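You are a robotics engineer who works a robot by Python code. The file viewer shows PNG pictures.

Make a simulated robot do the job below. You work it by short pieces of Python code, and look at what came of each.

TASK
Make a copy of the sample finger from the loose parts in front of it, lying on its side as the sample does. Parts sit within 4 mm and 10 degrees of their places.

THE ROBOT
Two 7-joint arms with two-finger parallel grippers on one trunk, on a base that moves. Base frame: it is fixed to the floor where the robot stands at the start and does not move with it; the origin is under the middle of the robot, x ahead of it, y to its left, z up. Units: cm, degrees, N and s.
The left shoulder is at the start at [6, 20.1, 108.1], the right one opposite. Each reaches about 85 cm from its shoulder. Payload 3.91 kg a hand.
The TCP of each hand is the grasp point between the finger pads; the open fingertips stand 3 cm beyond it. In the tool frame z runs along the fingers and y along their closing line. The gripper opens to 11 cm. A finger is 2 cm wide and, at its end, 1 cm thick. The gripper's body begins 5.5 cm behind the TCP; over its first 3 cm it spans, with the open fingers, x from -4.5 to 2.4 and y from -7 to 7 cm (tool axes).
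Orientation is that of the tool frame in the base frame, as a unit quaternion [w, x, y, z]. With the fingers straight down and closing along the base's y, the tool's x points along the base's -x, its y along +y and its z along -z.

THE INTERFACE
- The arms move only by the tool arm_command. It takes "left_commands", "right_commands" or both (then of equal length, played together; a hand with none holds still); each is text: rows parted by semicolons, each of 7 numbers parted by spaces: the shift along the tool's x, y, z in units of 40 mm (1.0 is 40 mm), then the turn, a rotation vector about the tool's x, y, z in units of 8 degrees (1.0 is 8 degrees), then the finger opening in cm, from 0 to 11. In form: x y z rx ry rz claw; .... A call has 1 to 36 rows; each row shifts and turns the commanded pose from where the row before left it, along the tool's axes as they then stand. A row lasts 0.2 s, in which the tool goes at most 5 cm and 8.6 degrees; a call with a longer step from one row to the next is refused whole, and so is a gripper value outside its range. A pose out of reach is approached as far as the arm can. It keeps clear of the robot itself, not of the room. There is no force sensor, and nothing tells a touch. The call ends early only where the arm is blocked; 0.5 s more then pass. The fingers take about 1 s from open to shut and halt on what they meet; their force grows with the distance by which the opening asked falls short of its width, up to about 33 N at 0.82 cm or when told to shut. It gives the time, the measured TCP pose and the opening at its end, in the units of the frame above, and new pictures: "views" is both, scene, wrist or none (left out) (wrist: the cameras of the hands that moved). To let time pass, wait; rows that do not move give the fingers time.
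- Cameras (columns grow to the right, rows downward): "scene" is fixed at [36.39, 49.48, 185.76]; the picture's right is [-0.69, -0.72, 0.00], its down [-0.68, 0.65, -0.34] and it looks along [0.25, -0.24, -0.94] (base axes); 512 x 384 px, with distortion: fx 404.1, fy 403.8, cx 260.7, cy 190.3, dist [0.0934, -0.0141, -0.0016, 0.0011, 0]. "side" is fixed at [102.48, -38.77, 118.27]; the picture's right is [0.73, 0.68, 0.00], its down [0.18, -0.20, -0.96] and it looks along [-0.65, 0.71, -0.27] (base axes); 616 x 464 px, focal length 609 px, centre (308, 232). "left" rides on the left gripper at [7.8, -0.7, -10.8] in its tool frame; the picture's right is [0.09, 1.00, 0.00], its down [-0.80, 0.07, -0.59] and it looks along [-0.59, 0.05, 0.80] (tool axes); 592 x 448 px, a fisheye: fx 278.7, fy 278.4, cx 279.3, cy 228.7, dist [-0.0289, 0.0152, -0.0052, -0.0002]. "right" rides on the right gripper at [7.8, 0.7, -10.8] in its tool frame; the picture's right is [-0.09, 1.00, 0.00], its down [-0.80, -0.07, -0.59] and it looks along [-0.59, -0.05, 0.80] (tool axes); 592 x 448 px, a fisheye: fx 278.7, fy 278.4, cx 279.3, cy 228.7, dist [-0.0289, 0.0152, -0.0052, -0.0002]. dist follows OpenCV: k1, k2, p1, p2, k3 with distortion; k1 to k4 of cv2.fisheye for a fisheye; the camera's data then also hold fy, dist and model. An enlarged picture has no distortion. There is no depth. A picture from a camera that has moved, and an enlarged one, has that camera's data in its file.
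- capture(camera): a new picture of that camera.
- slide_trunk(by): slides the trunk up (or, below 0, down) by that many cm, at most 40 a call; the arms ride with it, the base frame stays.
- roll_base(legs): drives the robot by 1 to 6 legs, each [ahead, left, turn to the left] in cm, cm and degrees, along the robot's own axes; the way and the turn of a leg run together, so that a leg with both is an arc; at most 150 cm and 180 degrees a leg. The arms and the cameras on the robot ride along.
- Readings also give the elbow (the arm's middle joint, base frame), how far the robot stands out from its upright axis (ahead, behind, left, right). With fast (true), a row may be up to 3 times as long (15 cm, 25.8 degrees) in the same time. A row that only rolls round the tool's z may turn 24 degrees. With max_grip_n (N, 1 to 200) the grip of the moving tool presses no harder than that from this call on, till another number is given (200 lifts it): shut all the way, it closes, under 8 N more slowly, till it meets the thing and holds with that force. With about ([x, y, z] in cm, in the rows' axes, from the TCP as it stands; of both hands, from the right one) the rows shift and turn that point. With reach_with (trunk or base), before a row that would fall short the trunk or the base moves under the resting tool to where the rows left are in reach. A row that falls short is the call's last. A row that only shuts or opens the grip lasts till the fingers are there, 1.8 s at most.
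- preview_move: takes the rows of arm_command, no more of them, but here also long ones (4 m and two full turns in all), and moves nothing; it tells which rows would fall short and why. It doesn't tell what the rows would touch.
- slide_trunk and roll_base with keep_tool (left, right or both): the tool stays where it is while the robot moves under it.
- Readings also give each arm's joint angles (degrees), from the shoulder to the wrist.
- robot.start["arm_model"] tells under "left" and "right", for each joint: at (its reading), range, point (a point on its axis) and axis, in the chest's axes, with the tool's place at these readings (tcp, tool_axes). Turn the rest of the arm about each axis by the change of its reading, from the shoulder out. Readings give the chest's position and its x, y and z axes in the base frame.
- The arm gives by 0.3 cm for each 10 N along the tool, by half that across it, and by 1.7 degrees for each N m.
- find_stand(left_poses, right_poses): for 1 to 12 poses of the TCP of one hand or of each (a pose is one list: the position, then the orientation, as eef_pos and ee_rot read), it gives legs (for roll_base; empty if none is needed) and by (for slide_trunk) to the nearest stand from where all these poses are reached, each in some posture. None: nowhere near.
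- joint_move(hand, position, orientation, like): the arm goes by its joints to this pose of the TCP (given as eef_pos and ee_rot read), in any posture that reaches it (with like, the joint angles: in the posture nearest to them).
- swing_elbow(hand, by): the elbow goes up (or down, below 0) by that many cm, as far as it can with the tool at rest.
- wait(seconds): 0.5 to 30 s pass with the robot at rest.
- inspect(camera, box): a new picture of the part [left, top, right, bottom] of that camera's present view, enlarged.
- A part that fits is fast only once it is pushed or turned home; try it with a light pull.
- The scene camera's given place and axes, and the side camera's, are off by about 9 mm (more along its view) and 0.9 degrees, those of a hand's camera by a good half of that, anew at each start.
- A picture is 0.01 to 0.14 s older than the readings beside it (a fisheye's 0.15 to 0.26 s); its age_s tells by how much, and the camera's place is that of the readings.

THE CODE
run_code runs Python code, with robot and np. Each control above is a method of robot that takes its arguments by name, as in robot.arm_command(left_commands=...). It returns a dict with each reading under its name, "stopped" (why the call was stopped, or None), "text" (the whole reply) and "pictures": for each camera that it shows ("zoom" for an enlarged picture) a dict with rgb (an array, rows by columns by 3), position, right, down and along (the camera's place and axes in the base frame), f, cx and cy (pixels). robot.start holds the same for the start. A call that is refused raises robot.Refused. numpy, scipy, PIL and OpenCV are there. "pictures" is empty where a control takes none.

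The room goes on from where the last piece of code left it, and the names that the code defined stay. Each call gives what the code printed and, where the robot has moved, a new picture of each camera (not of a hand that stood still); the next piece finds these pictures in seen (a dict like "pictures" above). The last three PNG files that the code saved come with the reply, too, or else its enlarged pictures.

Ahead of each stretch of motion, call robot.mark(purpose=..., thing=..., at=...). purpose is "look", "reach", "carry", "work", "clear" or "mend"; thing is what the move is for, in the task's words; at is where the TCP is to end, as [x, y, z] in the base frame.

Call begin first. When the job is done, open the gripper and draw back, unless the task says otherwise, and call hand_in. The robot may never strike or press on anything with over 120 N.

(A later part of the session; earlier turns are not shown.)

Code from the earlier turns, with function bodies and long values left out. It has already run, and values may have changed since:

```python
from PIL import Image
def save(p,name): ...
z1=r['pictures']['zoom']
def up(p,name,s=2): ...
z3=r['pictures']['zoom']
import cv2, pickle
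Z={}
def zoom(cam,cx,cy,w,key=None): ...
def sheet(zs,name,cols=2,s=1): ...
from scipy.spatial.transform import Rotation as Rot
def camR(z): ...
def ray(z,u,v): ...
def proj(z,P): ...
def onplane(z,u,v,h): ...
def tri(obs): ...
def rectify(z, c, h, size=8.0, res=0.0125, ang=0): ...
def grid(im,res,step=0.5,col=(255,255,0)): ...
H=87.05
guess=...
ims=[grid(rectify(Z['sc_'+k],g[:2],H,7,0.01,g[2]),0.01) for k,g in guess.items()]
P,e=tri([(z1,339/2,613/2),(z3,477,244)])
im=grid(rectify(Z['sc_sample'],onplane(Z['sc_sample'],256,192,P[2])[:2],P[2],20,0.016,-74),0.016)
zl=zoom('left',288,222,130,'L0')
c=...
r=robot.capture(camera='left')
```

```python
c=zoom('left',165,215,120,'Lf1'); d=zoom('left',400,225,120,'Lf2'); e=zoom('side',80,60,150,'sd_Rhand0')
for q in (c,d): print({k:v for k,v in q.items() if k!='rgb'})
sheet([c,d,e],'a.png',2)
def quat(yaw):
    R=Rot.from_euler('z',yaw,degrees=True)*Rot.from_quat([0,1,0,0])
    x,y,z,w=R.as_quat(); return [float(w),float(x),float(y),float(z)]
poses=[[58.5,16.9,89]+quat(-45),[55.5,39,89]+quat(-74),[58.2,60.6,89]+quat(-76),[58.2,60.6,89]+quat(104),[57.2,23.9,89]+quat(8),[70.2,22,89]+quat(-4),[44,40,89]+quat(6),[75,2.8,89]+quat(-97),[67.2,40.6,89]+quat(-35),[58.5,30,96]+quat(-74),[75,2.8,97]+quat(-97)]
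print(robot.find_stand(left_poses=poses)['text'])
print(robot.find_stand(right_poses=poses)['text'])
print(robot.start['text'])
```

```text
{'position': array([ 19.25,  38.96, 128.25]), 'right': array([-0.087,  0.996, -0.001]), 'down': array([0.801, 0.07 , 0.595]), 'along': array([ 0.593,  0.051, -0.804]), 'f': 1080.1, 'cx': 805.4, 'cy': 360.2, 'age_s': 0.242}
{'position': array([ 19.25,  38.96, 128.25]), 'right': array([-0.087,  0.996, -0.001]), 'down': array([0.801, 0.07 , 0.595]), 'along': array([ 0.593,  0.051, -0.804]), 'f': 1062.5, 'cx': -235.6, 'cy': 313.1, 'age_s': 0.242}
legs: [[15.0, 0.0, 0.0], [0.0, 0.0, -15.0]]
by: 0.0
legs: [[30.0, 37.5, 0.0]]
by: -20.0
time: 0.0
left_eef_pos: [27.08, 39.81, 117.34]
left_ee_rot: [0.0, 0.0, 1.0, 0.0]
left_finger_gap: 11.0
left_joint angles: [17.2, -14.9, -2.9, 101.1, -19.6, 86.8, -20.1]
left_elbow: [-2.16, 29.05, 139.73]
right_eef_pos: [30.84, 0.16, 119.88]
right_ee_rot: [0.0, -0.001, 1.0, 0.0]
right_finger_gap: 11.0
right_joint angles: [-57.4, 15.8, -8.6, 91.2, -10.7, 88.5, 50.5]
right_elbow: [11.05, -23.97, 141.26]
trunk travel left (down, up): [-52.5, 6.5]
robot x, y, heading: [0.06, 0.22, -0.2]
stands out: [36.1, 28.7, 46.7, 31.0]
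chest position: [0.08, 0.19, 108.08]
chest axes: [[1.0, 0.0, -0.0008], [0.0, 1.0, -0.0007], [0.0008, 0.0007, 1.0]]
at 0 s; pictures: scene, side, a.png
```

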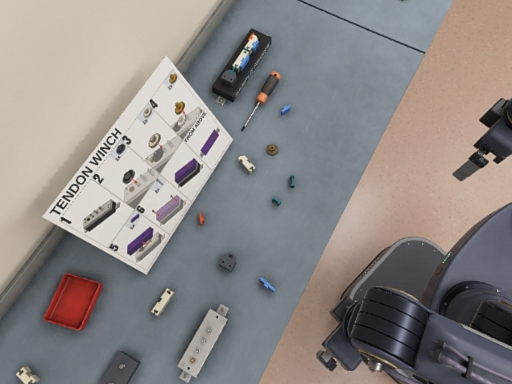

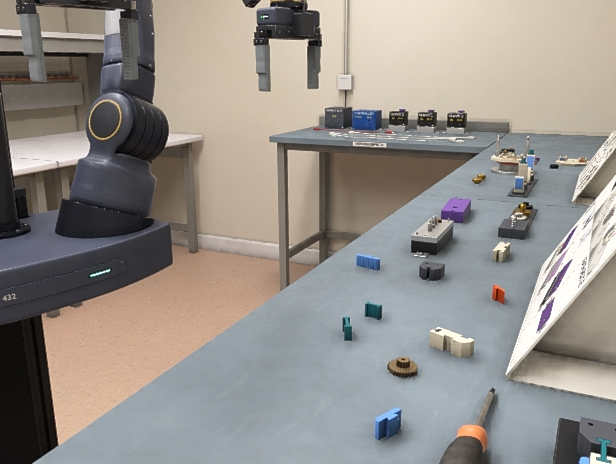

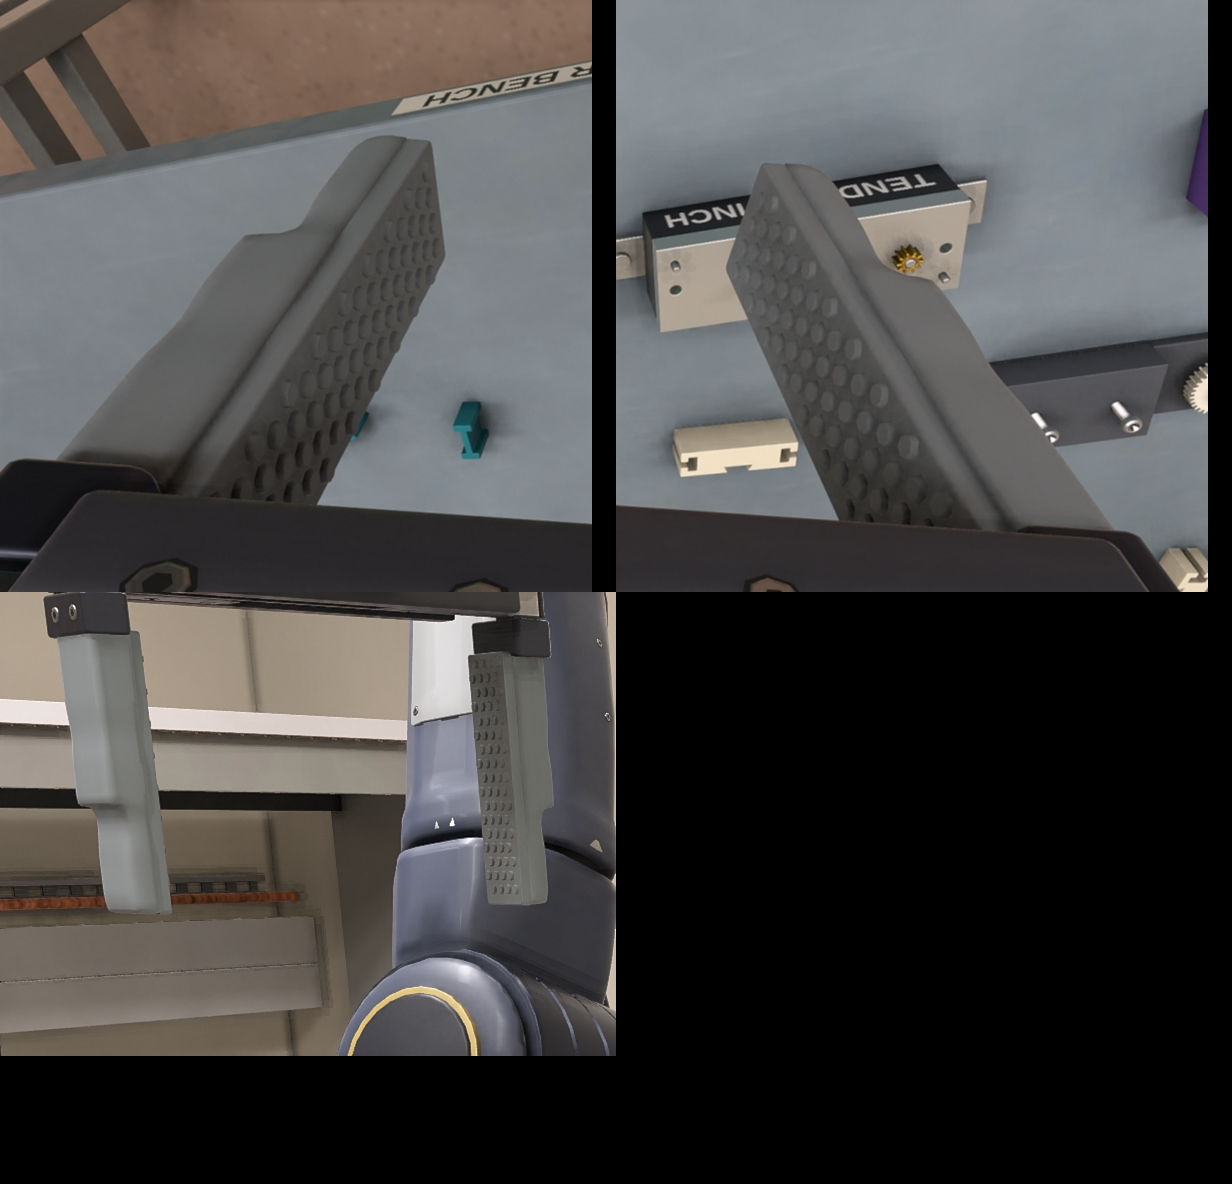

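```python
src=r'''
import numpy as np, cv2
from scipy.spatial.transform import Rotation as Rot
from scipy.optimize import least_squares
from scipy.ndimage import map_coordinates, gaussian_filter
from PIL import Image
SH=dict(h=1.97,nk=0.225,nd=0.36,sh=0.525,sd=0.85,bw=1.765,bL=3.53,bs=1.18,fw=0.88,w=0.885,pL=6.16,do=0.565,di=0.75,dd=0.43,
 dL=5.17,dp=2.58,dn=3.97,no=0.375,ni=0.56,tc=0.62,ty=0.0,web=0.15,hh=0.46,ht=0.36,LL=3.03,LS=2.23,pt=0.6,pc=0.2,pc2=0.2,PL=4.55,PS=3.15,to=0.45,ti=0.66,td=0.42,nt=0.4,nr=1.08,nf=2.0,nsh=1.2,nto=0.27,nti=0.48,ntip=0.07)
def poly(k,S):
    g=type('o',(),S)
    def slot(x0,d): # opening at x0, going toward -d ; listed from -y*d to +y*d
        p=[(0,-g.nk),(-g.nd,-g.nk),(-g.nd,-g.sh),(-g.sd,-g.sh),(-g.sd,g.sh),(-g.nd,g.sh),(-g.nd,g.nk),(0,g.nk)]
        return [(x0+d*a,d*b) for a,b in p]
    if k=='base': # origin: front face centre
        P=[(0,-g.fw)]+slot(0,1)+[(0,g.fw),(-g.bs,g.bw),(-g.bL,g.bw),(-g.bL,-g.bw),(-g.bs,-g.bw)]
    elif k=='prox':
        l=g.pL/2
        P=[(l,-g.w)]+slot(l,1)+[(l,g.w),(-l,g.w)]+slot(-l,-1)+[(-l,-g.w),(-g.do,-g.w),(-g.di,-g.w+g.dd),(g.di,-g.w+g.dd),(g.do,-g.w)]
    elif k=='dist': # origin: centre of pad dovetail on the axis
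        r=-g.dp; f=g.dL-g.dp; n=g.dn-g.dp
        P=[(f-g.tc,-g.w),(f,g.ty),(f,g.w),(n+g.no,g.w),(n+g.ni,g.w-g.dd),(n-g.ni,g.w-g.dd),(n-g.no,g.w),(r,g.w)]+slot(r,-1)+[(r,-g.w),(-g.do,-g.w),(-g.di,-g.w+g.dd),(g.di,-g.w+g.dd),(g.do,-g.w)]
    elif k in('hL','hS'):
        l=(g.LL if k=='hL' else g.LS)/2; m=l-g.ht
        P=[(l,-g.hh),(l,g.hh),(m,g.hh),(m,g.web),(-m,g.web),(-m,g.hh),(-l,g.hh),(-l,-g.hh),(-m,-g.hh),(-m,-g.web),(m,-g.web),(m,-g.hh)]
    elif k in('padL','padS'): # origin: root of the dovetail, tenon toward +y
        l=(g.PL if k=='padL' else g.PS)/2
        P=[(l,0),(g.to,0),(g.ti,g.td),(-g.ti,g.td),(-g.to,0),(-l,0),(-l,-g.pt+g.pc),(-l+g.pc2,-g.pt),(l-g.pc2,-g.pt),(l,-g.pt+g.pc)]
    elif k=='nail': # tenon toward -y
        P=[(g.nf,g.ntip),(g.nsh,g.nt),(-g.nr,g.nt),(-g.nr,0),(-g.nto,0),(-g.nti,-g.td),(g.nti,-g.td),(g.nto,0),(g.nf,0)]
    return np.array(P,float)
def T(p,R): 
    M=np.eye(4); M[:3,:3]=R; M[:3,3]=p; return M
def T6(v): return T(v[:3],Rot.from_rotvec(np.radians(v[3:6])).as_matrix())
def V6(M): return np.r_[M[:3,3],np.degrees(Rot.from_matrix(M[:3,:3]).as_rotvec())]
def Tz(x,y,z,a): return T6(np.array([x,y,z,0,0,a],float))
def inv(M): return np.linalg.inv(M)
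def yawof(M): return np.degrees(np.arctan2(M[1,0],M[0,0]))
def ap(M,P): return np.asarray(P)@M[:3,:3].T+M[:3,3]
def camT(z):
    R=np.array([z['right'],z['down'],z['along']],float).T
    U,_,Vt=np.linalg.svd(R); return T(np.array(z['position'],float),U@Vt)
def pr(z,Pc): return np.c_[z['f']*Pc[:,0]/Pc[:,2]+z['cx'],z['f']*Pc[:,1]/Pc[:,2]+z['cy']]
def verts(k,S):
    P=poly(k,S); n=len(P)
    return np.r_[np.c_[P,np.zeros(n)],np.c_[P,np.full(n,S['h'])]]
def inpoly(P,Q):
    x,y=Q[...,0,None],Q[...,1,None]; a=P; b=np.roll(P,-1,0)
    c=((a[:,1]>y)!=(b[:,1]>y))&(x<(b[:,0]-a[:,0])*(y-a[:,1])/(b[:,1]-a[:,1]+1e-12)+a[:,0])
    return c.sum(-1)%2==1
def hidden(P,z0,z1,X,c,eps=0.03):
    # is segment X->c blocked by the prism (all in prism frame)
    D=c-X; L=np.linalg.norm(D,axis=1,keepdims=True); D=D/L
    a=P; e=np.roll(P,-1,0)-P
    den=D[:,None,0]*e[None,:,1]-D[:,None,1]*e[None,:,0]+1e-12
    w=a[None]-X[:,None,:2]
    t=(w[...,0]*e[None,:,1]-w[...,1]*e[None,:,0])/den
    s=(w[...,0]*D[:,None,1]-w[...,1]*D[:,None,0])/den
    zz=X[:,None,2]+t*D[:,None,2]
    hit=((t>eps)&(t<L)&(s>=0)&(s<=1)&(zz>z0)&(zz<z1)).any(1)
    for zp in (z0,z1):
        t=(zp-X[:,2])/(D[:,2]+1e-12); Q=X[:,:2]+t[:,None]*D[:,:2]
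        hit|=(t>eps)&(t<L[:,0])&inpoly(P,Q)
    return hit
def samples(k,S,step=0.09,margin=0.07):
    P=poly(k,S); n=len(P); V=verts(k,S); E=[]
    for i in range(n):
        j=(i+1)%n; E+=[(i,j,0),(n+i,n+j,1),(i,n+i,2)]
    out=[]
    for i,j,ty in E:
        L=np.linalg.norm(V[i]-V[j])
        if L<2*margin+0.02: continue
        m=max(1,int((L-2*margin)/(step*(1.5 if ty==2 else 1))))
        for t in (margin+(np.arange(m)+0.5)/m*(L-2*margin))/L: out.append((i,j,t,ty))
    o=np.array(out); return o[:,0].astype(int),o[:,1].astype(int),o[:,2],o[:,3].astype(int)
def prep(z):
    if '_im' not in z:
        im=np.asarray(z['rgb']).astype(np.float32)
        z['_im']=[gaussian_filter(im[...,c],1.0) for c in range(3)]
    return z['_im']
def visible(z,C,k,M,S,occ):
    i,j,t,ty=samples(k,S); V=verts(k,S); X=V[i]+(V[j]-V[i])*t[:,None]
    Xw=ap(M,X); c=C[:3,3]
    vis=~hidden(poly(k,S),0,S['h'],X,ap(inv(M),c))
    for P,z0,z1,Mo in occ:
        Mi=inv(Mo); vis&=~hidden(P,z0,z1,ap(Mi,Xw),ap(Mi,c),0.0)
    Pc=ap(inv(C),Xw); uv=pr(z,Pc); H,W=np.asarray(z['rgb']).shape[:2]
    vis&=(uv[:,0]>6)&(uv[:,0]<W-7)&(uv[:,1]>6)&(uv[:,1]<H-7)&(Pc[:,2]>1)
    return i[vis],j[vis],t[vis],ty[vis]
def match(z,C,k,M,S,occ,rng,thr=2.5):
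    i,j,t,ty=visible(z,C,k,M,S,occ)
    if len(i)<4: return None
    V=ap(inv(C)@M,verts(k,S)); X=V[i]+(V[j]-V[i])*t[:,None]
    uv=pr(z,X); d=pr(z,V[j])-pr(z,V[i]); Lp=np.linalg.norm(d,axis=1); d/=Lp[:,None]+1e-9; nrm=np.c_[-d[:,1],d[:,0]]
    ppc=z['f']/X[:,2].mean(); R=max(2.5,rng*ppc)
    s=np.arange(-R-1,R+1.01,0.5); im=prep(z)
    prof=0
    for o in (-1.5,0,1.5):
        Q=uv[:,None,:]+s[None,:,None]*nrm[:,None,:]+o*d[:,None,:]
        prof=prof+np.stack([map_coordinates(c,[Q[...,1]-0.5,Q[...,0]-0.5],order=1,mode='nearest') for c in im],-1)/3
    g=np.linalg.norm(prof[:,2:]-prof[:,:-2],axis=-1); s=s[1:-1]
    pk=np.zeros_like(g,bool); pk[:,1:-1]=(g[:,1:-1]>=g[:,2:])&(g[:,1:-1]>g[:,:-2])
    sc=np.where(pk,np.sqrt(g)*np.exp(-0.5*(s/(0.8*R))**2),0)
    b=sc.argmax(1); r=np.arange(len(b)); b=np.clip(b,1,len(s)-2)
    g0,g1,g2=g[r,b-1],g[r,b],g[r,b+1]
    off=s[b]+0.5*np.clip(0.5*(g0-g2)/(g0-2*g1+g2-1e-9),-1,1)
    ok=(sc.max(1)>0)&(g1>thr)&(Lp>4)
    w=np.clip(g1/10,0.3,1)*np.where(ty==0,0.7,1)
    if ok.sum()<4: return None
    return dict(i=i[ok],j=j[ok],t=t[ok],q=(uv+off[:,None]*nrm)[ok],n=nrm[ok],w=w[ok],ppc=ppc,ty=ty[ok],nvis=len(i))
def resid(z,C,V,m):
    V=ap(inv(C),V); X=V[m['i']]+(V[m['j']]-V[m['i']])*m['t'][:,None]
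    return ((pr(z,X)-m['q'])*m['n']).sum(1)/m['ppc']
def draw(z,C,items,S,occ=(),s=1.5):
    im=cv2.resize(np.asarray(z['rgb']).astype(np.uint8),None,fx=s,fy=s,interpolation=cv2.INTER_CUBIC)
    for k,M in items:
        oc=list(occ)+[(poly(k2,S),0,S['h'],M2) for k2,M2 in items if k2!=k]
        i,j,t,ty=visible(z,C,k,M,S,oc)
        if len(i)==0: continue
        V=ap(inv(C)@M,verts(k,S)); uv=pr(z,V[i]+(V[j]-V[i])*t[:,None])*s-0.5
        for p in uv: cv2.circle(im,(int(p[0]*16),int(p[1]*16)),16,(255,0,255),-1,cv2.LINE_AA,4)
    return im
'''
open('lib1.py','w').write(src); exec(src)
def loc(g,dx,dy,da=0):
    M=Tz(g[0],g[1],H-SH['h'],g[2])@Tz(dx,dy,0,da); return M
G=guess
P0={'base':loc(G['base'],1.90,0.06),'prox':loc(G['prox'],-0.1,0.02),'dist':loc(G['dist'],0.29,-0.08,-4.2),'hL':loc(G['hL'],0.16,-0.16),'hS':loc(G['hS'],0.21,-0.36,-1.5),
'padL':loc(G['padL'],-0.05,0.27,5.5),'padS':loc(G['padS'],0.18,0.12,-21),'nail':loc(G['nail'],-0.28,0.05)}
def fit1(z,C,k,M,S,occ=(),rngs=(0.2,0.12,0.07,0.05)):
    for rng in rngs:
        m=match(z,C,k,M,S,occ,rng); V=verts(k,S)
        f=lambda p: resid(z,C,ap(M@Tz(p[0],p[1],0,p[2]),V),m)*m['w']
        r=least_squares(f,np.zeros(3),loss='cauchy',f_scale=rng/4); M=M@Tz(r.x[0],r.x[1],0,r.x[2])
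    return M,np.median(np.abs(r.fun)),len(r.fun)
for k in P0:
    z=Z['sc_'+k]; P0[k],e,n=fit1(z,camT(z),k,P0[k],SH); print(k,P0[k][:3,3],yawof(P0[k]),e,n)
sheet([draw(Z['sc_'+k],camT(Z['sc_'+k]),[(k,P0[k])],SH,s=1) for k in P0],'a.png',3)
```

```text
base [55.014 41.291 85.08 ] -73.77322021402527 0.006249283127277217 300
prox [58.195 60.489 85.08 ] 103.99327041530614 0.010750992193252644 434
dist [70.473 21.907 85.08 ] -4.605371729681244 0.005144349975700294 354
hL [58.495 16.669 85.08 ] -45.25464459476983 0.008192990136723564 194
hS [57.464 23.584 85.08 ] 8.208345591796732 0.005410684560900072 166
padL [43.933 40.278 85.08 ] 5.1461989138223965 0.0073756369141536994 228
padS [75.155  2.642 85.08 ] -96.6964245972305 0.008769223054688748 155
nail [66.991 40.805 85.08 ] -34.20926170584437 0.006662913562484605 178
at 0 s; pictures: a.png
```

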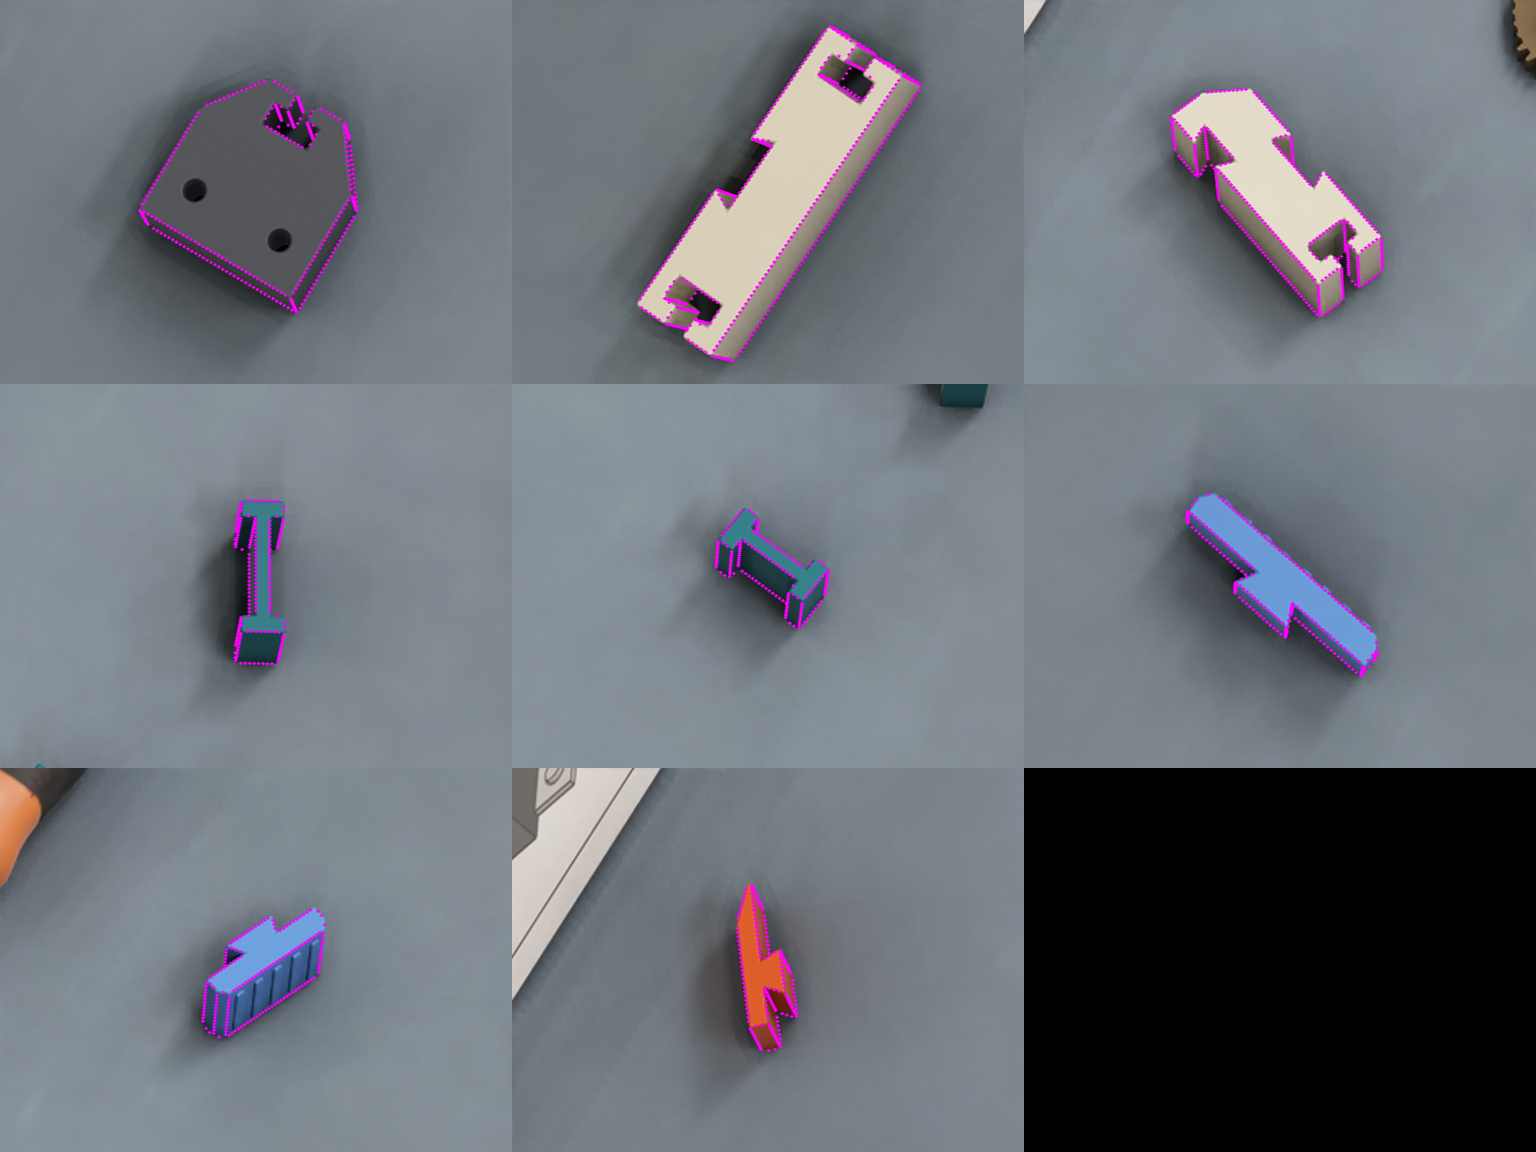

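```python
def toolT(r,h='left'):
    w,x,y,z=r[h+'_ee_rot']; return T(np.array(r[h+'_eef_pos'],float),Rot.from_quat([x,y,z,w]).as_matrix())
TL0=toolT(robot.start); TR0=toolT(robot.start,'right')
print(V6(inv(TL0)@camT(Z['L0'])), inv(TL0)@camT(Z['L0']))
def box_at(cam,P,w):
    # box in native pixel coords around world point P
    p=NAT[cam]; q=ap(inv(camT(p)),np.array(P,float)); x,y=q[0]/q[2],q[1]/q[2]
    if p.get('model')=='fisheye':
        r=np.hypot(x,y); th=np.arctan(r); k=p['dist']; td=th*(1+k[0]*th**2+k[1]*th**4+k[2]*th**6+k[3]*th**8); x,y=x*td/max(r,1e-9),y*td/max(r,1e-9)
    elif 'dist' in p:
        k=p['dist']; r2=x*x+y*y; s=1+k[0]*r2+k[1]*r2*r2; x,y=x*s,y*s
    u,v=p['f']*x+p['cx'],p['f']*y+p['cy']; Hh,W=p['rgb'].shape[:2]
    h=w if p.get('model')=='fisheye' else w*0.75
    u=np.clip(u,w/2,W-w/2); v=np.clip(v,h/2,Hh-h/2)
    return [float(u-w/2),float(v-h/2),float(u+w/2),float(v+h/2)]
NAT=dict(robot.start['pictures'])
def zoomP(cam,P,w):
    return robot.inspect(camera=cam,box=box_at(cam,P,w))['pictures']['zoom']
fz=[]
for nm,cam,TT,sg,w in [('sdL-','side',TL0,-1,80),('sdL+','side',TL0,1,80),('sdR-','side',TR0,-1,100),('sdR+','side',TR0,1,100),('scR+','scene',TR0,1,70),('L-','left',TL0,-1,70),('L+','left',TL0,1,70)]:
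    z=zoomP(cam,ap(TT,[0,sg*5.5,1.5]),w); Z[nm]=z
    im=np.asarray(z['rgb']).astype(np.uint8).copy()
    uv=pr(z,ap(inv(camT(z))@TT,np.array([[1,sg*5.5,3],[-1,sg*5.5,3]])))
    for p,c in zip(uv,[(255,0,0),(0,255,0)]): cv2.circle(im,(int(p[0]),int(p[1])),3,c,-1)
    fz.append(im); print(nm,uv.round(1).tolist(),im.shape)
sheet(fz[:4],'a.png',2); sheet(fz[4:],'b.png',2)
for k in ['base','padL','prox','hS']:
    Z['L0_'+k]=zoomP('left',ap(P0[k],[0,0,1]),60)
sheet([draw(Z['L0_'+k],camT(Z['L0_'+k]),[(k,P0[k])],SH,s=1) for k in ['base','padL','prox','hS']],'c.png',2)
```

```text
[  7.83   -0.85  -10.91  -29.44  -27.048  81.88 ] [[  0.087  -0.801  -0.593   7.83 ]
 [  0.996   0.07    0.051  -0.85 ]
 [  0.001  -0.595   0.804 -10.91 ]
 [  0.      0.      0.      1.   ]]
sdL- [[277.4, 301.6], [341.4, 304.0]] (464, 616, 3)
sdL+ [[276.2, 297.0], [339.7, 299.1]] (464, 616, 3)
sdR- [[293.0, 313.6], [341.7, 315.0]] (464, 616, 3)
sdR+ [[287.4, 305.6], [339.7, 306.7]] (464, 616, 3)
scR+ [[266.2, 241.5], [200.0, 186.8]] (384, 512, 3)
L- [[359.2, 93.8], [388.3, 318.9]] (592, 592, 3)
L+ [[256.8, 89.4], [184.3, 300.7]] (592, 592, 3)
at 0 s; pictures: a.png, b.png, c.png
```

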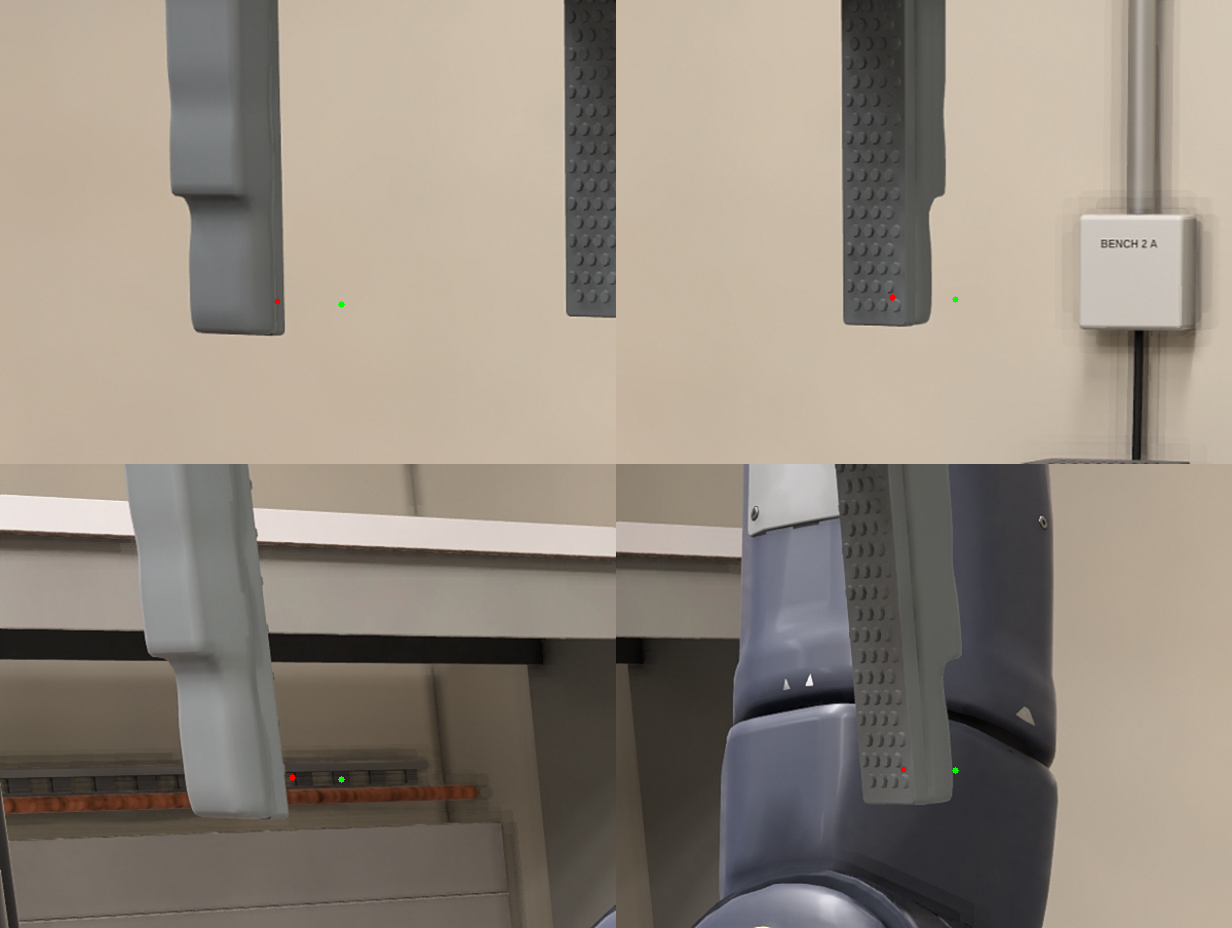

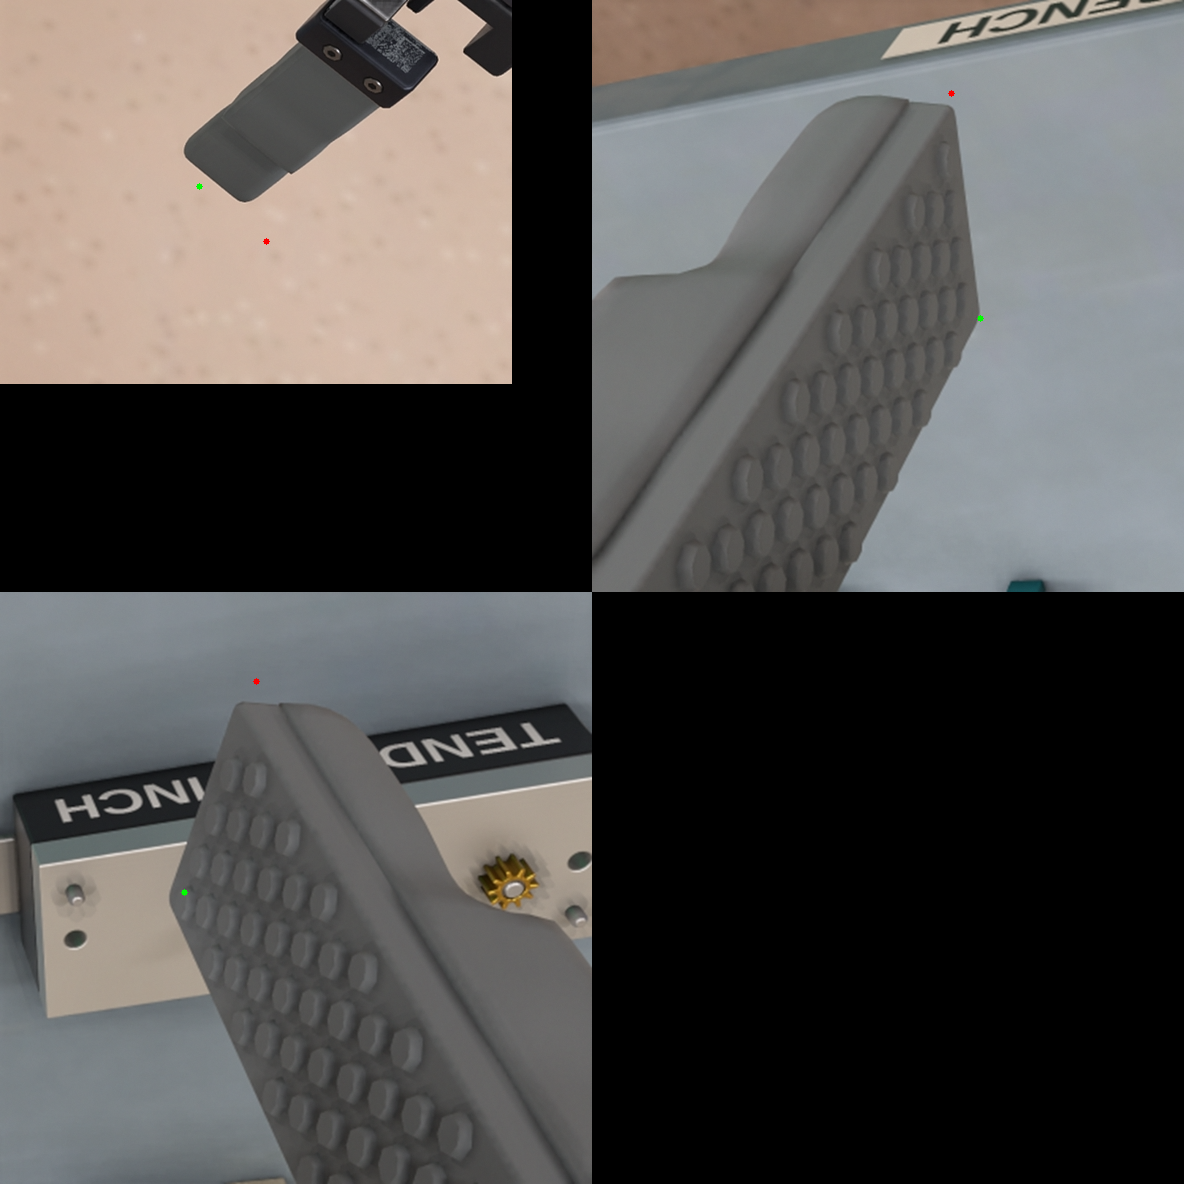

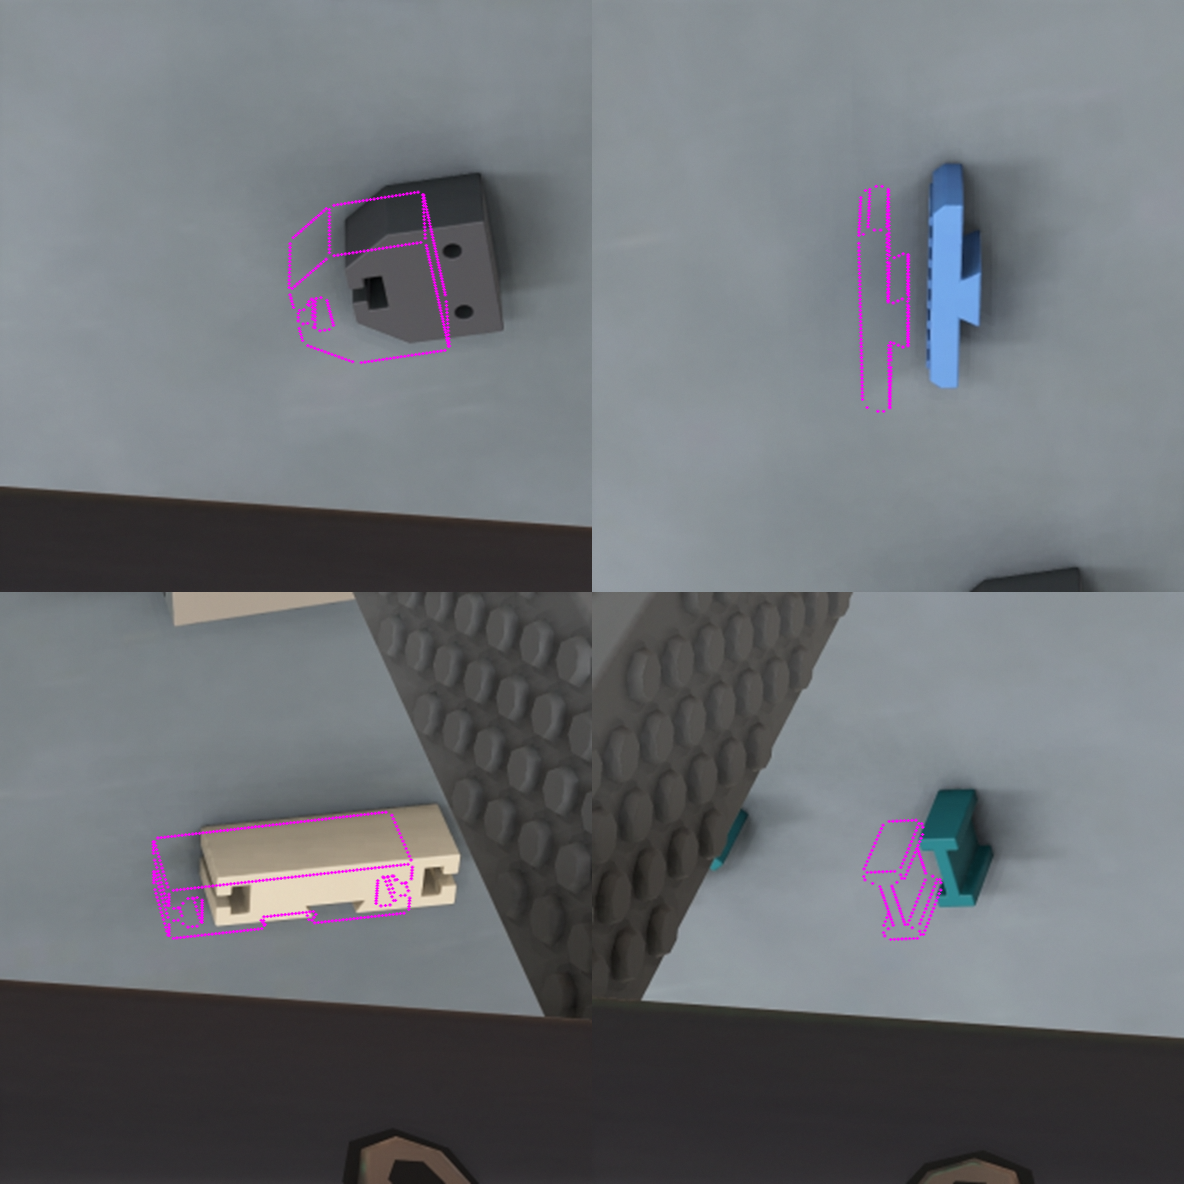

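```python
src2=r'''
def coarse(z,C,k,M,S,occ,R=90):
    i,j,t,ty=visible(z,C,k,M,S,occ)
    V=ap(inv(C)@M,verts(k,S)); X=V[i]+(V[j]-V[i])*t[:,None]
    uv=pr(z,X); d=pr(z,V[j])-pr(z,V[i]); d/=np.linalg.norm(d,axis=1)[:,None]+1e-9; n=np.c_[-d[:,1],d[:,0]]
    im=[gaussian_filter(c,1.2) for c in prep(z)]
    gx=np.pad(np.stack([np.gradient(c,axis=1) for c in im],-1),((R,R),(R,R),(0,0))); gy=np.pad(np.stack([np.gradient(c,axis=0) for c in im],-1),((R,R),(R,R),(0,0)))
    acc=np.zeros((2*R+1,2*R+1))
    for (u,v),(a,b) in zip(uv.astype(int),n):
        acc+=np.sqrt(np.linalg.norm(gx[v:v+2*R+1,u:u+2*R+1]*a+gy[v:v+2*R+1,u:u+2*R+1]*b,axis=-1))
    dv,du=np.unravel_index(acc.argmax(),acc.shape); du-=R; dv-=R
    dep=X[:,2].mean(); sh=C[:3,:3]@np.array([du,dv,0])*dep/z['f']
    M2=M.copy(); M2[:3,3]+=sh; return M2
def local(z,C,k,M,S,occ=(),R=0,rngs=(0.15,0.1,0.06,0.04),sp=0.5,sa=2.0):
    if R: M=coarse(z,C,k,M,S,occ,R)
    V=verts(k,S); p=np.zeros(6); sg=np.array([sp]*3+[sa]*3)
    for rng in rngs:
        m=match(z,C,k,M@T6(p),S,occ,rng)
        if m is None: return None,M
        f=lambda p: np.r_[resid(z,C,ap(M@T6(p),V),m)*m['w'],p/sg*0.03]
        p=least_squares(f,p,loss='cauchy',f_scale=rng/4).x
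    r=resid(z,C,ap(M@T6(p),V),m); m['med']=np.median(np.abs(r)); 
    ok=np.abs(r)<0.03
    m['frac']=ok.sum()/m['nvis']
    for a in ('i','j','t','q','n','w','ty'): m[a]=m[a][ok]
    return m,M@T6(p)
class BA:
    def __init__(s): s.v={}; s.prior={}; s.fac=[]
    def var(s,n,x,sig=None,mu=None):
        s.v[n]=np.atleast_1d(np.array(x,float)).copy()
        s.prior[n]=(s.v[n].copy() if mu is None else np.array(mu,float),np.broadcast_to(np.array(1e3 if sig is None else sig,float),s.v[n].shape).copy())
    def add(s,names,f,tag=''): s.fac.append((list(names),f,tag))
    def solve(s,free=None,it=6,verbose=False):
        names=[n for n in s.v if free is None or free(n)]; off={};N=0
        for n in names: off[n]=N; N+=len(s.v[n])
        for _ in range(it):
            Hs=np.zeros((N,N)); b=np.zeros(N)
            for n in names:
                mu,sg=s.prior[n]; ix=np.arange(off[n],off[n]+len(mu)); Hs[ix,ix]+=1/sg**2; b[ix]+=(s.v[n]-mu)/sg**2
            for ns,f,tag in s.fac:
                fr=[n for n in ns if n in off]
                if not fr: continue
                r,rob=f(s.v); J=[];ix=[]
                for n in fr:
                    for a in range(len(s.v[n])):
                        s.v[n][a]+=1e-4; J.append((f(s.v)[0]-r)/1e-4); s.v[n][a]-=1e-4; ix.append(off[n]+a)
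                J=np.array(J).T; w=1/(1+(r/rob)**2) if _>1 or it<3 else np.ones(len(r))
                Hs[np.ix_(ix,ix)]+=J.T@(J*w[:,None]); b[ix]+=J.T@(r*w)
            d=-np.linalg.solve(Hs,b)
            for n in names: s.v[n]+=d[off[n]:off[n]+len(s.v[n])]
        Cv=np.linalg.inv(Hs); s.sd={n:np.sqrt(np.diag(Cv)[off[n]:off[n]+len(s.v[n])]) for n in names}
'''
open('lib2.py','w').write(src2); exec(src2)
B=BA()
B.var('scene',np.zeros(6),[.6,.6,1.0,.6,.6,.6]); B.var('side',np.zeros(6),[.6,.6,1.0,.6,.6,.6]); B.var('left',np.zeros(6),[.3,.3,.4,.35,.35,.35])
B.var('z0',[85.0],3); B.var('scale',[1.0],0.05); B.var('fing',[1,0,3],[0.05,0.07,0.05])
SK=list(SH); B.var('shape',[SH[k] for k in SK],0.03)
def Sof(v): return {k:x*v['scale'][0] for k,x in zip(SK,v['shape'])}
POSE={}   # pose id -> reading
def newpose(pid,TT):
    POSE[pid]=TT; B.var(pid,np.zeros(6),[.06,.06,.06,.1,.1,.1])
newpose('p0',TL0); newpose('pR0',TR0)
def tool(v,pid): return POSE[pid]@T6(v[pid])
def tagv(z,cam,pid=None):
    z['cam']=cam; z['pid']=pid; z['C0']=camT(z); return z
MOUNT=inv(TL0)@camT(Z['L0'])
def Cof(v,z):
    if z['cam']=='left': return tool(v,z['pid'])@MOUNT@T6(v['left'])
    return z['C0']@T6(v[z['cam']])
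def camvars(z): return [z['cam']]+([z['pid']] if z['cam']=='left' else [])
def Mof(v,o,pid=None):
    x=v[o]
    if o.startswith('held'): return tool(v,pid)@T6(x)
    return Tz(x[0],x[1],v['z0'][0],x[2])
def add_edges(z,k,o,m,sig=0.01,shape=True):
    n=len(m['i']); wt=1/(sig*np.sqrt(max(1,n/25)))
    def f(v): return resid(z,Cof(v,z),ap(Mof(v,o,z['pid']),verts(k,Sof(v))),m)*m['w']*wt, 0.012*wt
    ns=set(camvars(z)+[o,'z0','scale']+(['shape'] if shape else [])+([z['pid']] if o.startswith('held') else []))
    B.add(ns,f,(z['cam'],z['pid'],o,wt))
def add_fing(z,pid,sx,sy,gap,u,vv,sig=0.03):
    def f(v):
        a=v['fing']; Pc=ap(inv(Cof(v,z))@tool(v,pid),np.array([[sx*a[0],sy*(gap/2+a[1]),a[2]]]))
        return (pr(z,Pc)[0]-[u,vv])*Pc[0,2]/z['f']/sig, 3
    B.add(set(camvars(z)+[pid,'fing']),f,(z['cam'],pid,'fing',1/sig))
for k in P0: B.var(k+'0',[P0[k][0,3],P0[k][1,3],yawof(P0[k])])
for n in Z:
    if n.startswith('sc'): tagv(Z[n],'scene')
    elif n.startswith('sd'): tagv(Z[n],'side')
    elif n.startswith('L'): tagv(Z[n],'left','p0')
ims=[]
for pre in ['sc_','sd_','L0_']:
    for k in P0:
        if pre+k not in Z: continue
        z=Z[pre+k]; m,M=local(z,z['C0'],k,P0[k],SH,R=0 if pre=='sc_' else 110)
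        print(pre+k,len(m['i']),round(m['med'],4),round(m['frac'],2))
        add_edges(z,k,k+'0',m)
        if pre!='sc_': ims.append(draw(z,z['C0'],[(k,M)],SH,s=0.7))
sheet(ims,'a.png',4)
add_fing(Z['sdL-'],'p0',-1,-1,11,285,335,0.05); add_fing(Z['sdL+'],'p0',1,1,11,843-616,324,0.05);add_fing(Z['sdL+'],'p0',-1,1,11,907-616,326,0.08)
add_fing(Z['sdR-'],'pR0',-1,-1,11,288,817-464,0.08); add_fing(Z['sdR+'],'pR0',1,1,11,864-616,803-464,0.08)
add_fing(Z['L-'],'p0',1,-1,11,954-592,104); add_fing(Z['L-'],'p0',-1,-1,11,980-592,318); add_fing(Z['L+'],'p0',1,1,11,238,701-592); add_fing(Z['L+'],'p0',-1,1,11,168,897-592)
B.solve()
def rep(flt=lambda n:True):
    for n in B.v:
        if n!='shape' and flt(n): print(n,B.v[n],'+-',B.sd.get(n))
rep(); print({k:round(float(x),3) for k,x in Sof(B.v).items()})
def fres(last=0):
    for ns,f,t in B.fac[-last:]: print(t[:3],round(float(np.median(np.abs(f(B.v)[0]))/t[3]),4),end='; ')
fres()
```

```text
sc_base 283 0.0049 0.86
sc_prox 404 0.0045 0.89
sc_dist 340 0.0036 0.91
sc_hL 190 0.0048 0.96
sc_hS 153 0.0056 0.9
sc_padL 204 0.0059 0.87
sc_padS 163 0.0038 0.91
sc_nail 172 0.0057 0.95
sd_base 297 0.0069 0.93
sd_prox 374 0.0029 0.97
sd_dist 323 0.0068 0.98
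sd_hL 160 0.0071 0.95
sd_hS 162 0.0052 0.99
sd_padL 196 0.0057 0.89
sd_padS 189 0.005 0.96
sd_nail 156 0.0022 0.93
L0_base 250 0.0044 0.86
L0_prox 344 0.0078 0.91
L0_hS 140 0.006 0.86
L0_padL 201 0.0057 0.91
scene [-0.975  0.812 -0.697 -0.328  0.32   0.557] +- [0.151 0.13  0.219 0.057 0.085 0.137]
side [ 0.126 -0.411  0.082  0.101  0.422  0.545] +- [0.278 0.106 0.315 0.01  0.139 0.04 ]
left [ 0.061 -0.039 -0.46  -0.101  0.044 -0.342] +- [0.039 0.046 0.069 0.107 0.118 0.108]
z0 [84.922] +- [0.118]
scale [1.003] +- [0.004]
fing [0.976 0.083 3.008] +- [0.015 0.023 0.049]
p0 [ 0.009 -0.029  0.02   0.015 -0.008 -0.006] +- [0.059 0.058 0.049 0.09  0.096 0.094]
pR0 [-0.008  0.014 -0.017  0.003 -0.002  0.004] +- [0.059 0.058 0.049 0.098 0.1   0.099]
base0 [ 54.419  42.69  -74.482] +- [0.116 0.092 0.184]
prox0 [ 57.821  61.961 103.284] +- [0.122 0.144 0.154]
dist0 [69.685 23.107 -5.079] +- [0.176 0.097 0.173]
hL0 [ 57.617  17.969 -45.959] +- [0.151 0.075 0.178]
hS0 [56.663 24.913  7.709] +- [0.139 0.073 0.237]
padL0 [43.272 41.811  4.386] +- [0.091 0.074 0.166]
padS0 [ 74.134   3.765 -97.155] +- [0.218 0.11  0.233]
nail0 [ 66.427  42.094 -35.142] +- [0.147 0.114 0.211]
{'h': 1.963, 'nk': 0.222, 'nd': 0.374, 'sh': 0.525, 'sd': 0.862, 'bw': 1.783, 'bL': 3.557, 'bs': 1.184, 'fw': 0.889, 'w': 0.886, 'pL': 6.163, 'do': 0.557, 'di': 0.758, 'dd': 0.432, 'dL': 5.174, 'dp': 2.591, 'dn': 3.979, 'no': 0.359, 'ni': 0.568, 'tc': 0.595, 'ty': 0.02, 'web': 0.16, 'hh': 0.466, 'ht': 0.367, 'LL': 3.048, 'LS': 2.232, 'pt': 0.614, 'pc': 0.195, 'pc2': 0.197, 'PL': 4.553, 'PS': 3.186, 'to': 0.46, 'ti': 0.677, 'td': 0.427, 'nt': 0.384, 'nr': 1.089, 'nf': 1.994, 'nsh': 1.197, 'nto': 0.264, 'nti': 0.486, 'ntip': 0.08}
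('scene', None, 'base0') 0.0056; ('scene', None, 'prox0') 0.0044; ('scene', None, 'dist0') 0.0027; ('scene', None, 'hL0') 0.0043; ('scene', None, 'hS0') 0.0048; ('scene', None, 'padL0') 0.0051; ('scene', None, 'padS0') 0.0039; ('scene', None, 'nail0') 0.0033; ('side', None, 'base0') 0.0059; ('side', None, 'prox0') 0.0046; ('side', None, 'dist0') 0.0061; ('side', None, 'hL0') 0.0059; ('side', None, 'hS0') 0.0046; ('side', None, 'padL0') 0.0093; ('side', None, 'padS0') 0.0092; ('side', None, 'nail0') 0.0032; ('left', 'p0', 'base0') 0.0059; ('left', 'p0', 'prox0') 0.0096; ('left', 'p0', 'hS0') 0.0051; ('left', 'p0', 'padL0') 0.007; ('side', 'p0', 'fing') 0.0158; ('side', 'p0', 'fing') 0.0154; ('side', 'p0', 'fing') 0.0238; ('side', 'pR0', 'fing') 0.0167; ('side', 'pR0', 'fing') 0.0167; ('left', 'p0', 'fing') 0.0038; ('left', 'p0', 'fing') 0.0036; ('left', 'p0', 'fing') 0.0123; ('left', 'p0', 'fing') 0.0053;
at 0 s; pictures: a.png
```

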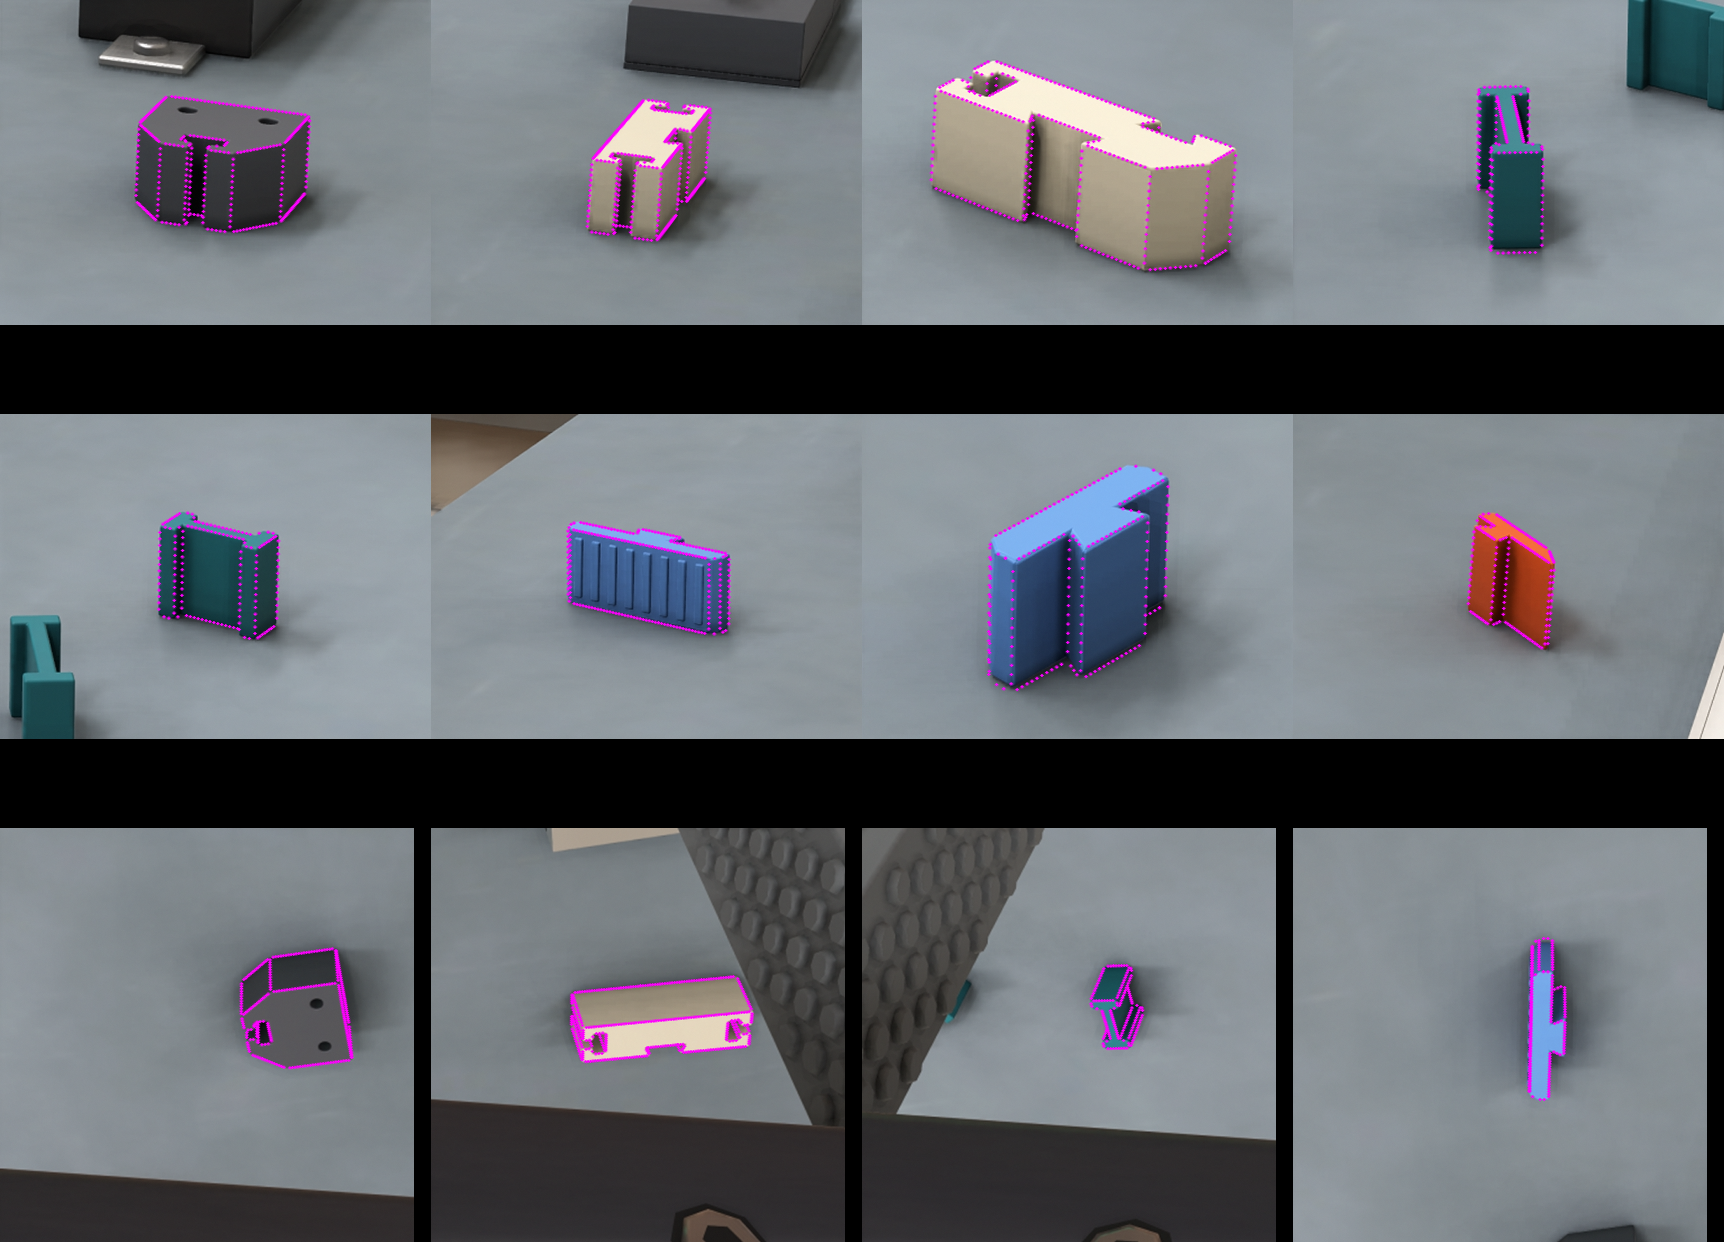

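```python
def wray(z,u,v):
    C=Cof(B.v,z); d=C[:3,:3]@np.array([(u-z['cx'])/z['f'],(v-z['cy'])/z['f'],1.0]); return C[:3,3],d/np.linalg.norm(d)
def wplane(z,u,v,h):
    o,d=wray(z,u,v); return o+d*(h-o[2])/d[2]
def fish(p,u,v,h):
    x,y=(u-p['cx'])/p['f'],(v-p['cy'])/p['f']; td=np.hypot(x,y); k=p['dist']; th=td
    for _ in range(20): th=td/(1+k[0]*th**2+k[1]*th**4+k[2]*th**6+k[3]*th**8)
    d=camT(p)[:3,:3]@np.array([np.sin(th)*x/td,np.sin(th)*y/td,np.cos(th)]); o=np.array(p['position']); return o+d*(h-o[2])/d[2]
print('leg feet',fish(NAT['left'],135,138,0),fish(NAT['left'],402,85,0),fish(NAT['right'],216,138,0),fish(NAT['right'],197,143,0))
zf=Z['sc_full']
print('board bottom',wplane(zf,147,274,85),wplane(zf,233,140,85))
for h in (100,105,110): print('board top',h,wplane(zf,44,215,h),wplane(zf,167,57,h))
print('edge',wplane(zf,262,378,85),wplane(zf,424,54,85))
zs=tagv(robot.inspect(camera='side',box=[0,0,616,464])['pictures']['zoom'],'side')
o,d=wray(zs,506,376); print(o+d*(85-o[2])/d[2])
o,d=wray(zs,616,170)
n=np.array([np.sin(np.radians(-16)),np.cos(np.radians(16)),0]); b0=wplane(zf,233,140,85); print('board side edge pt',o+d*((b0-o)@n)/(d@n))
print('chest', [ (lambda o,d,x:o+d*(x-o[0])/d[0])(*wray(zs,170,268),x) for x in (12,16,20)])
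```

```text
leg feet [ 62.001 -32.654   0.   ] [24.584 97.538  0.   ] [ 61.27  -33.918   0.   ] [ 62.415 -44.22    0.   ]
board bottom [65.813 60.401 85.   ] [77.523 20.75  85.   ]
board top 100 [ 86.975  66.89  100.   ] [ 99.856  21.216 100.   ]
board top 105 [ 84.036  65.96  105.   ] [ 96.17   22.938 105.   ]
board top 110 [ 81.097  65.031 110.   ] [ 92.483  24.659 110.   ]
edge [29.79 56.66 85.  ] [ 58.542 -38.925  85.   ]
[77.524 21.364 85.   ]
board side edge pt [ 85.65   23.08  108.807]
chest [array([12.   , 22.92 , 82.641]), array([16.   , 20.201, 84.233]), array([20.   , 17.483, 85.826])]
at 0 s; pictures: 048_zoom.png
```

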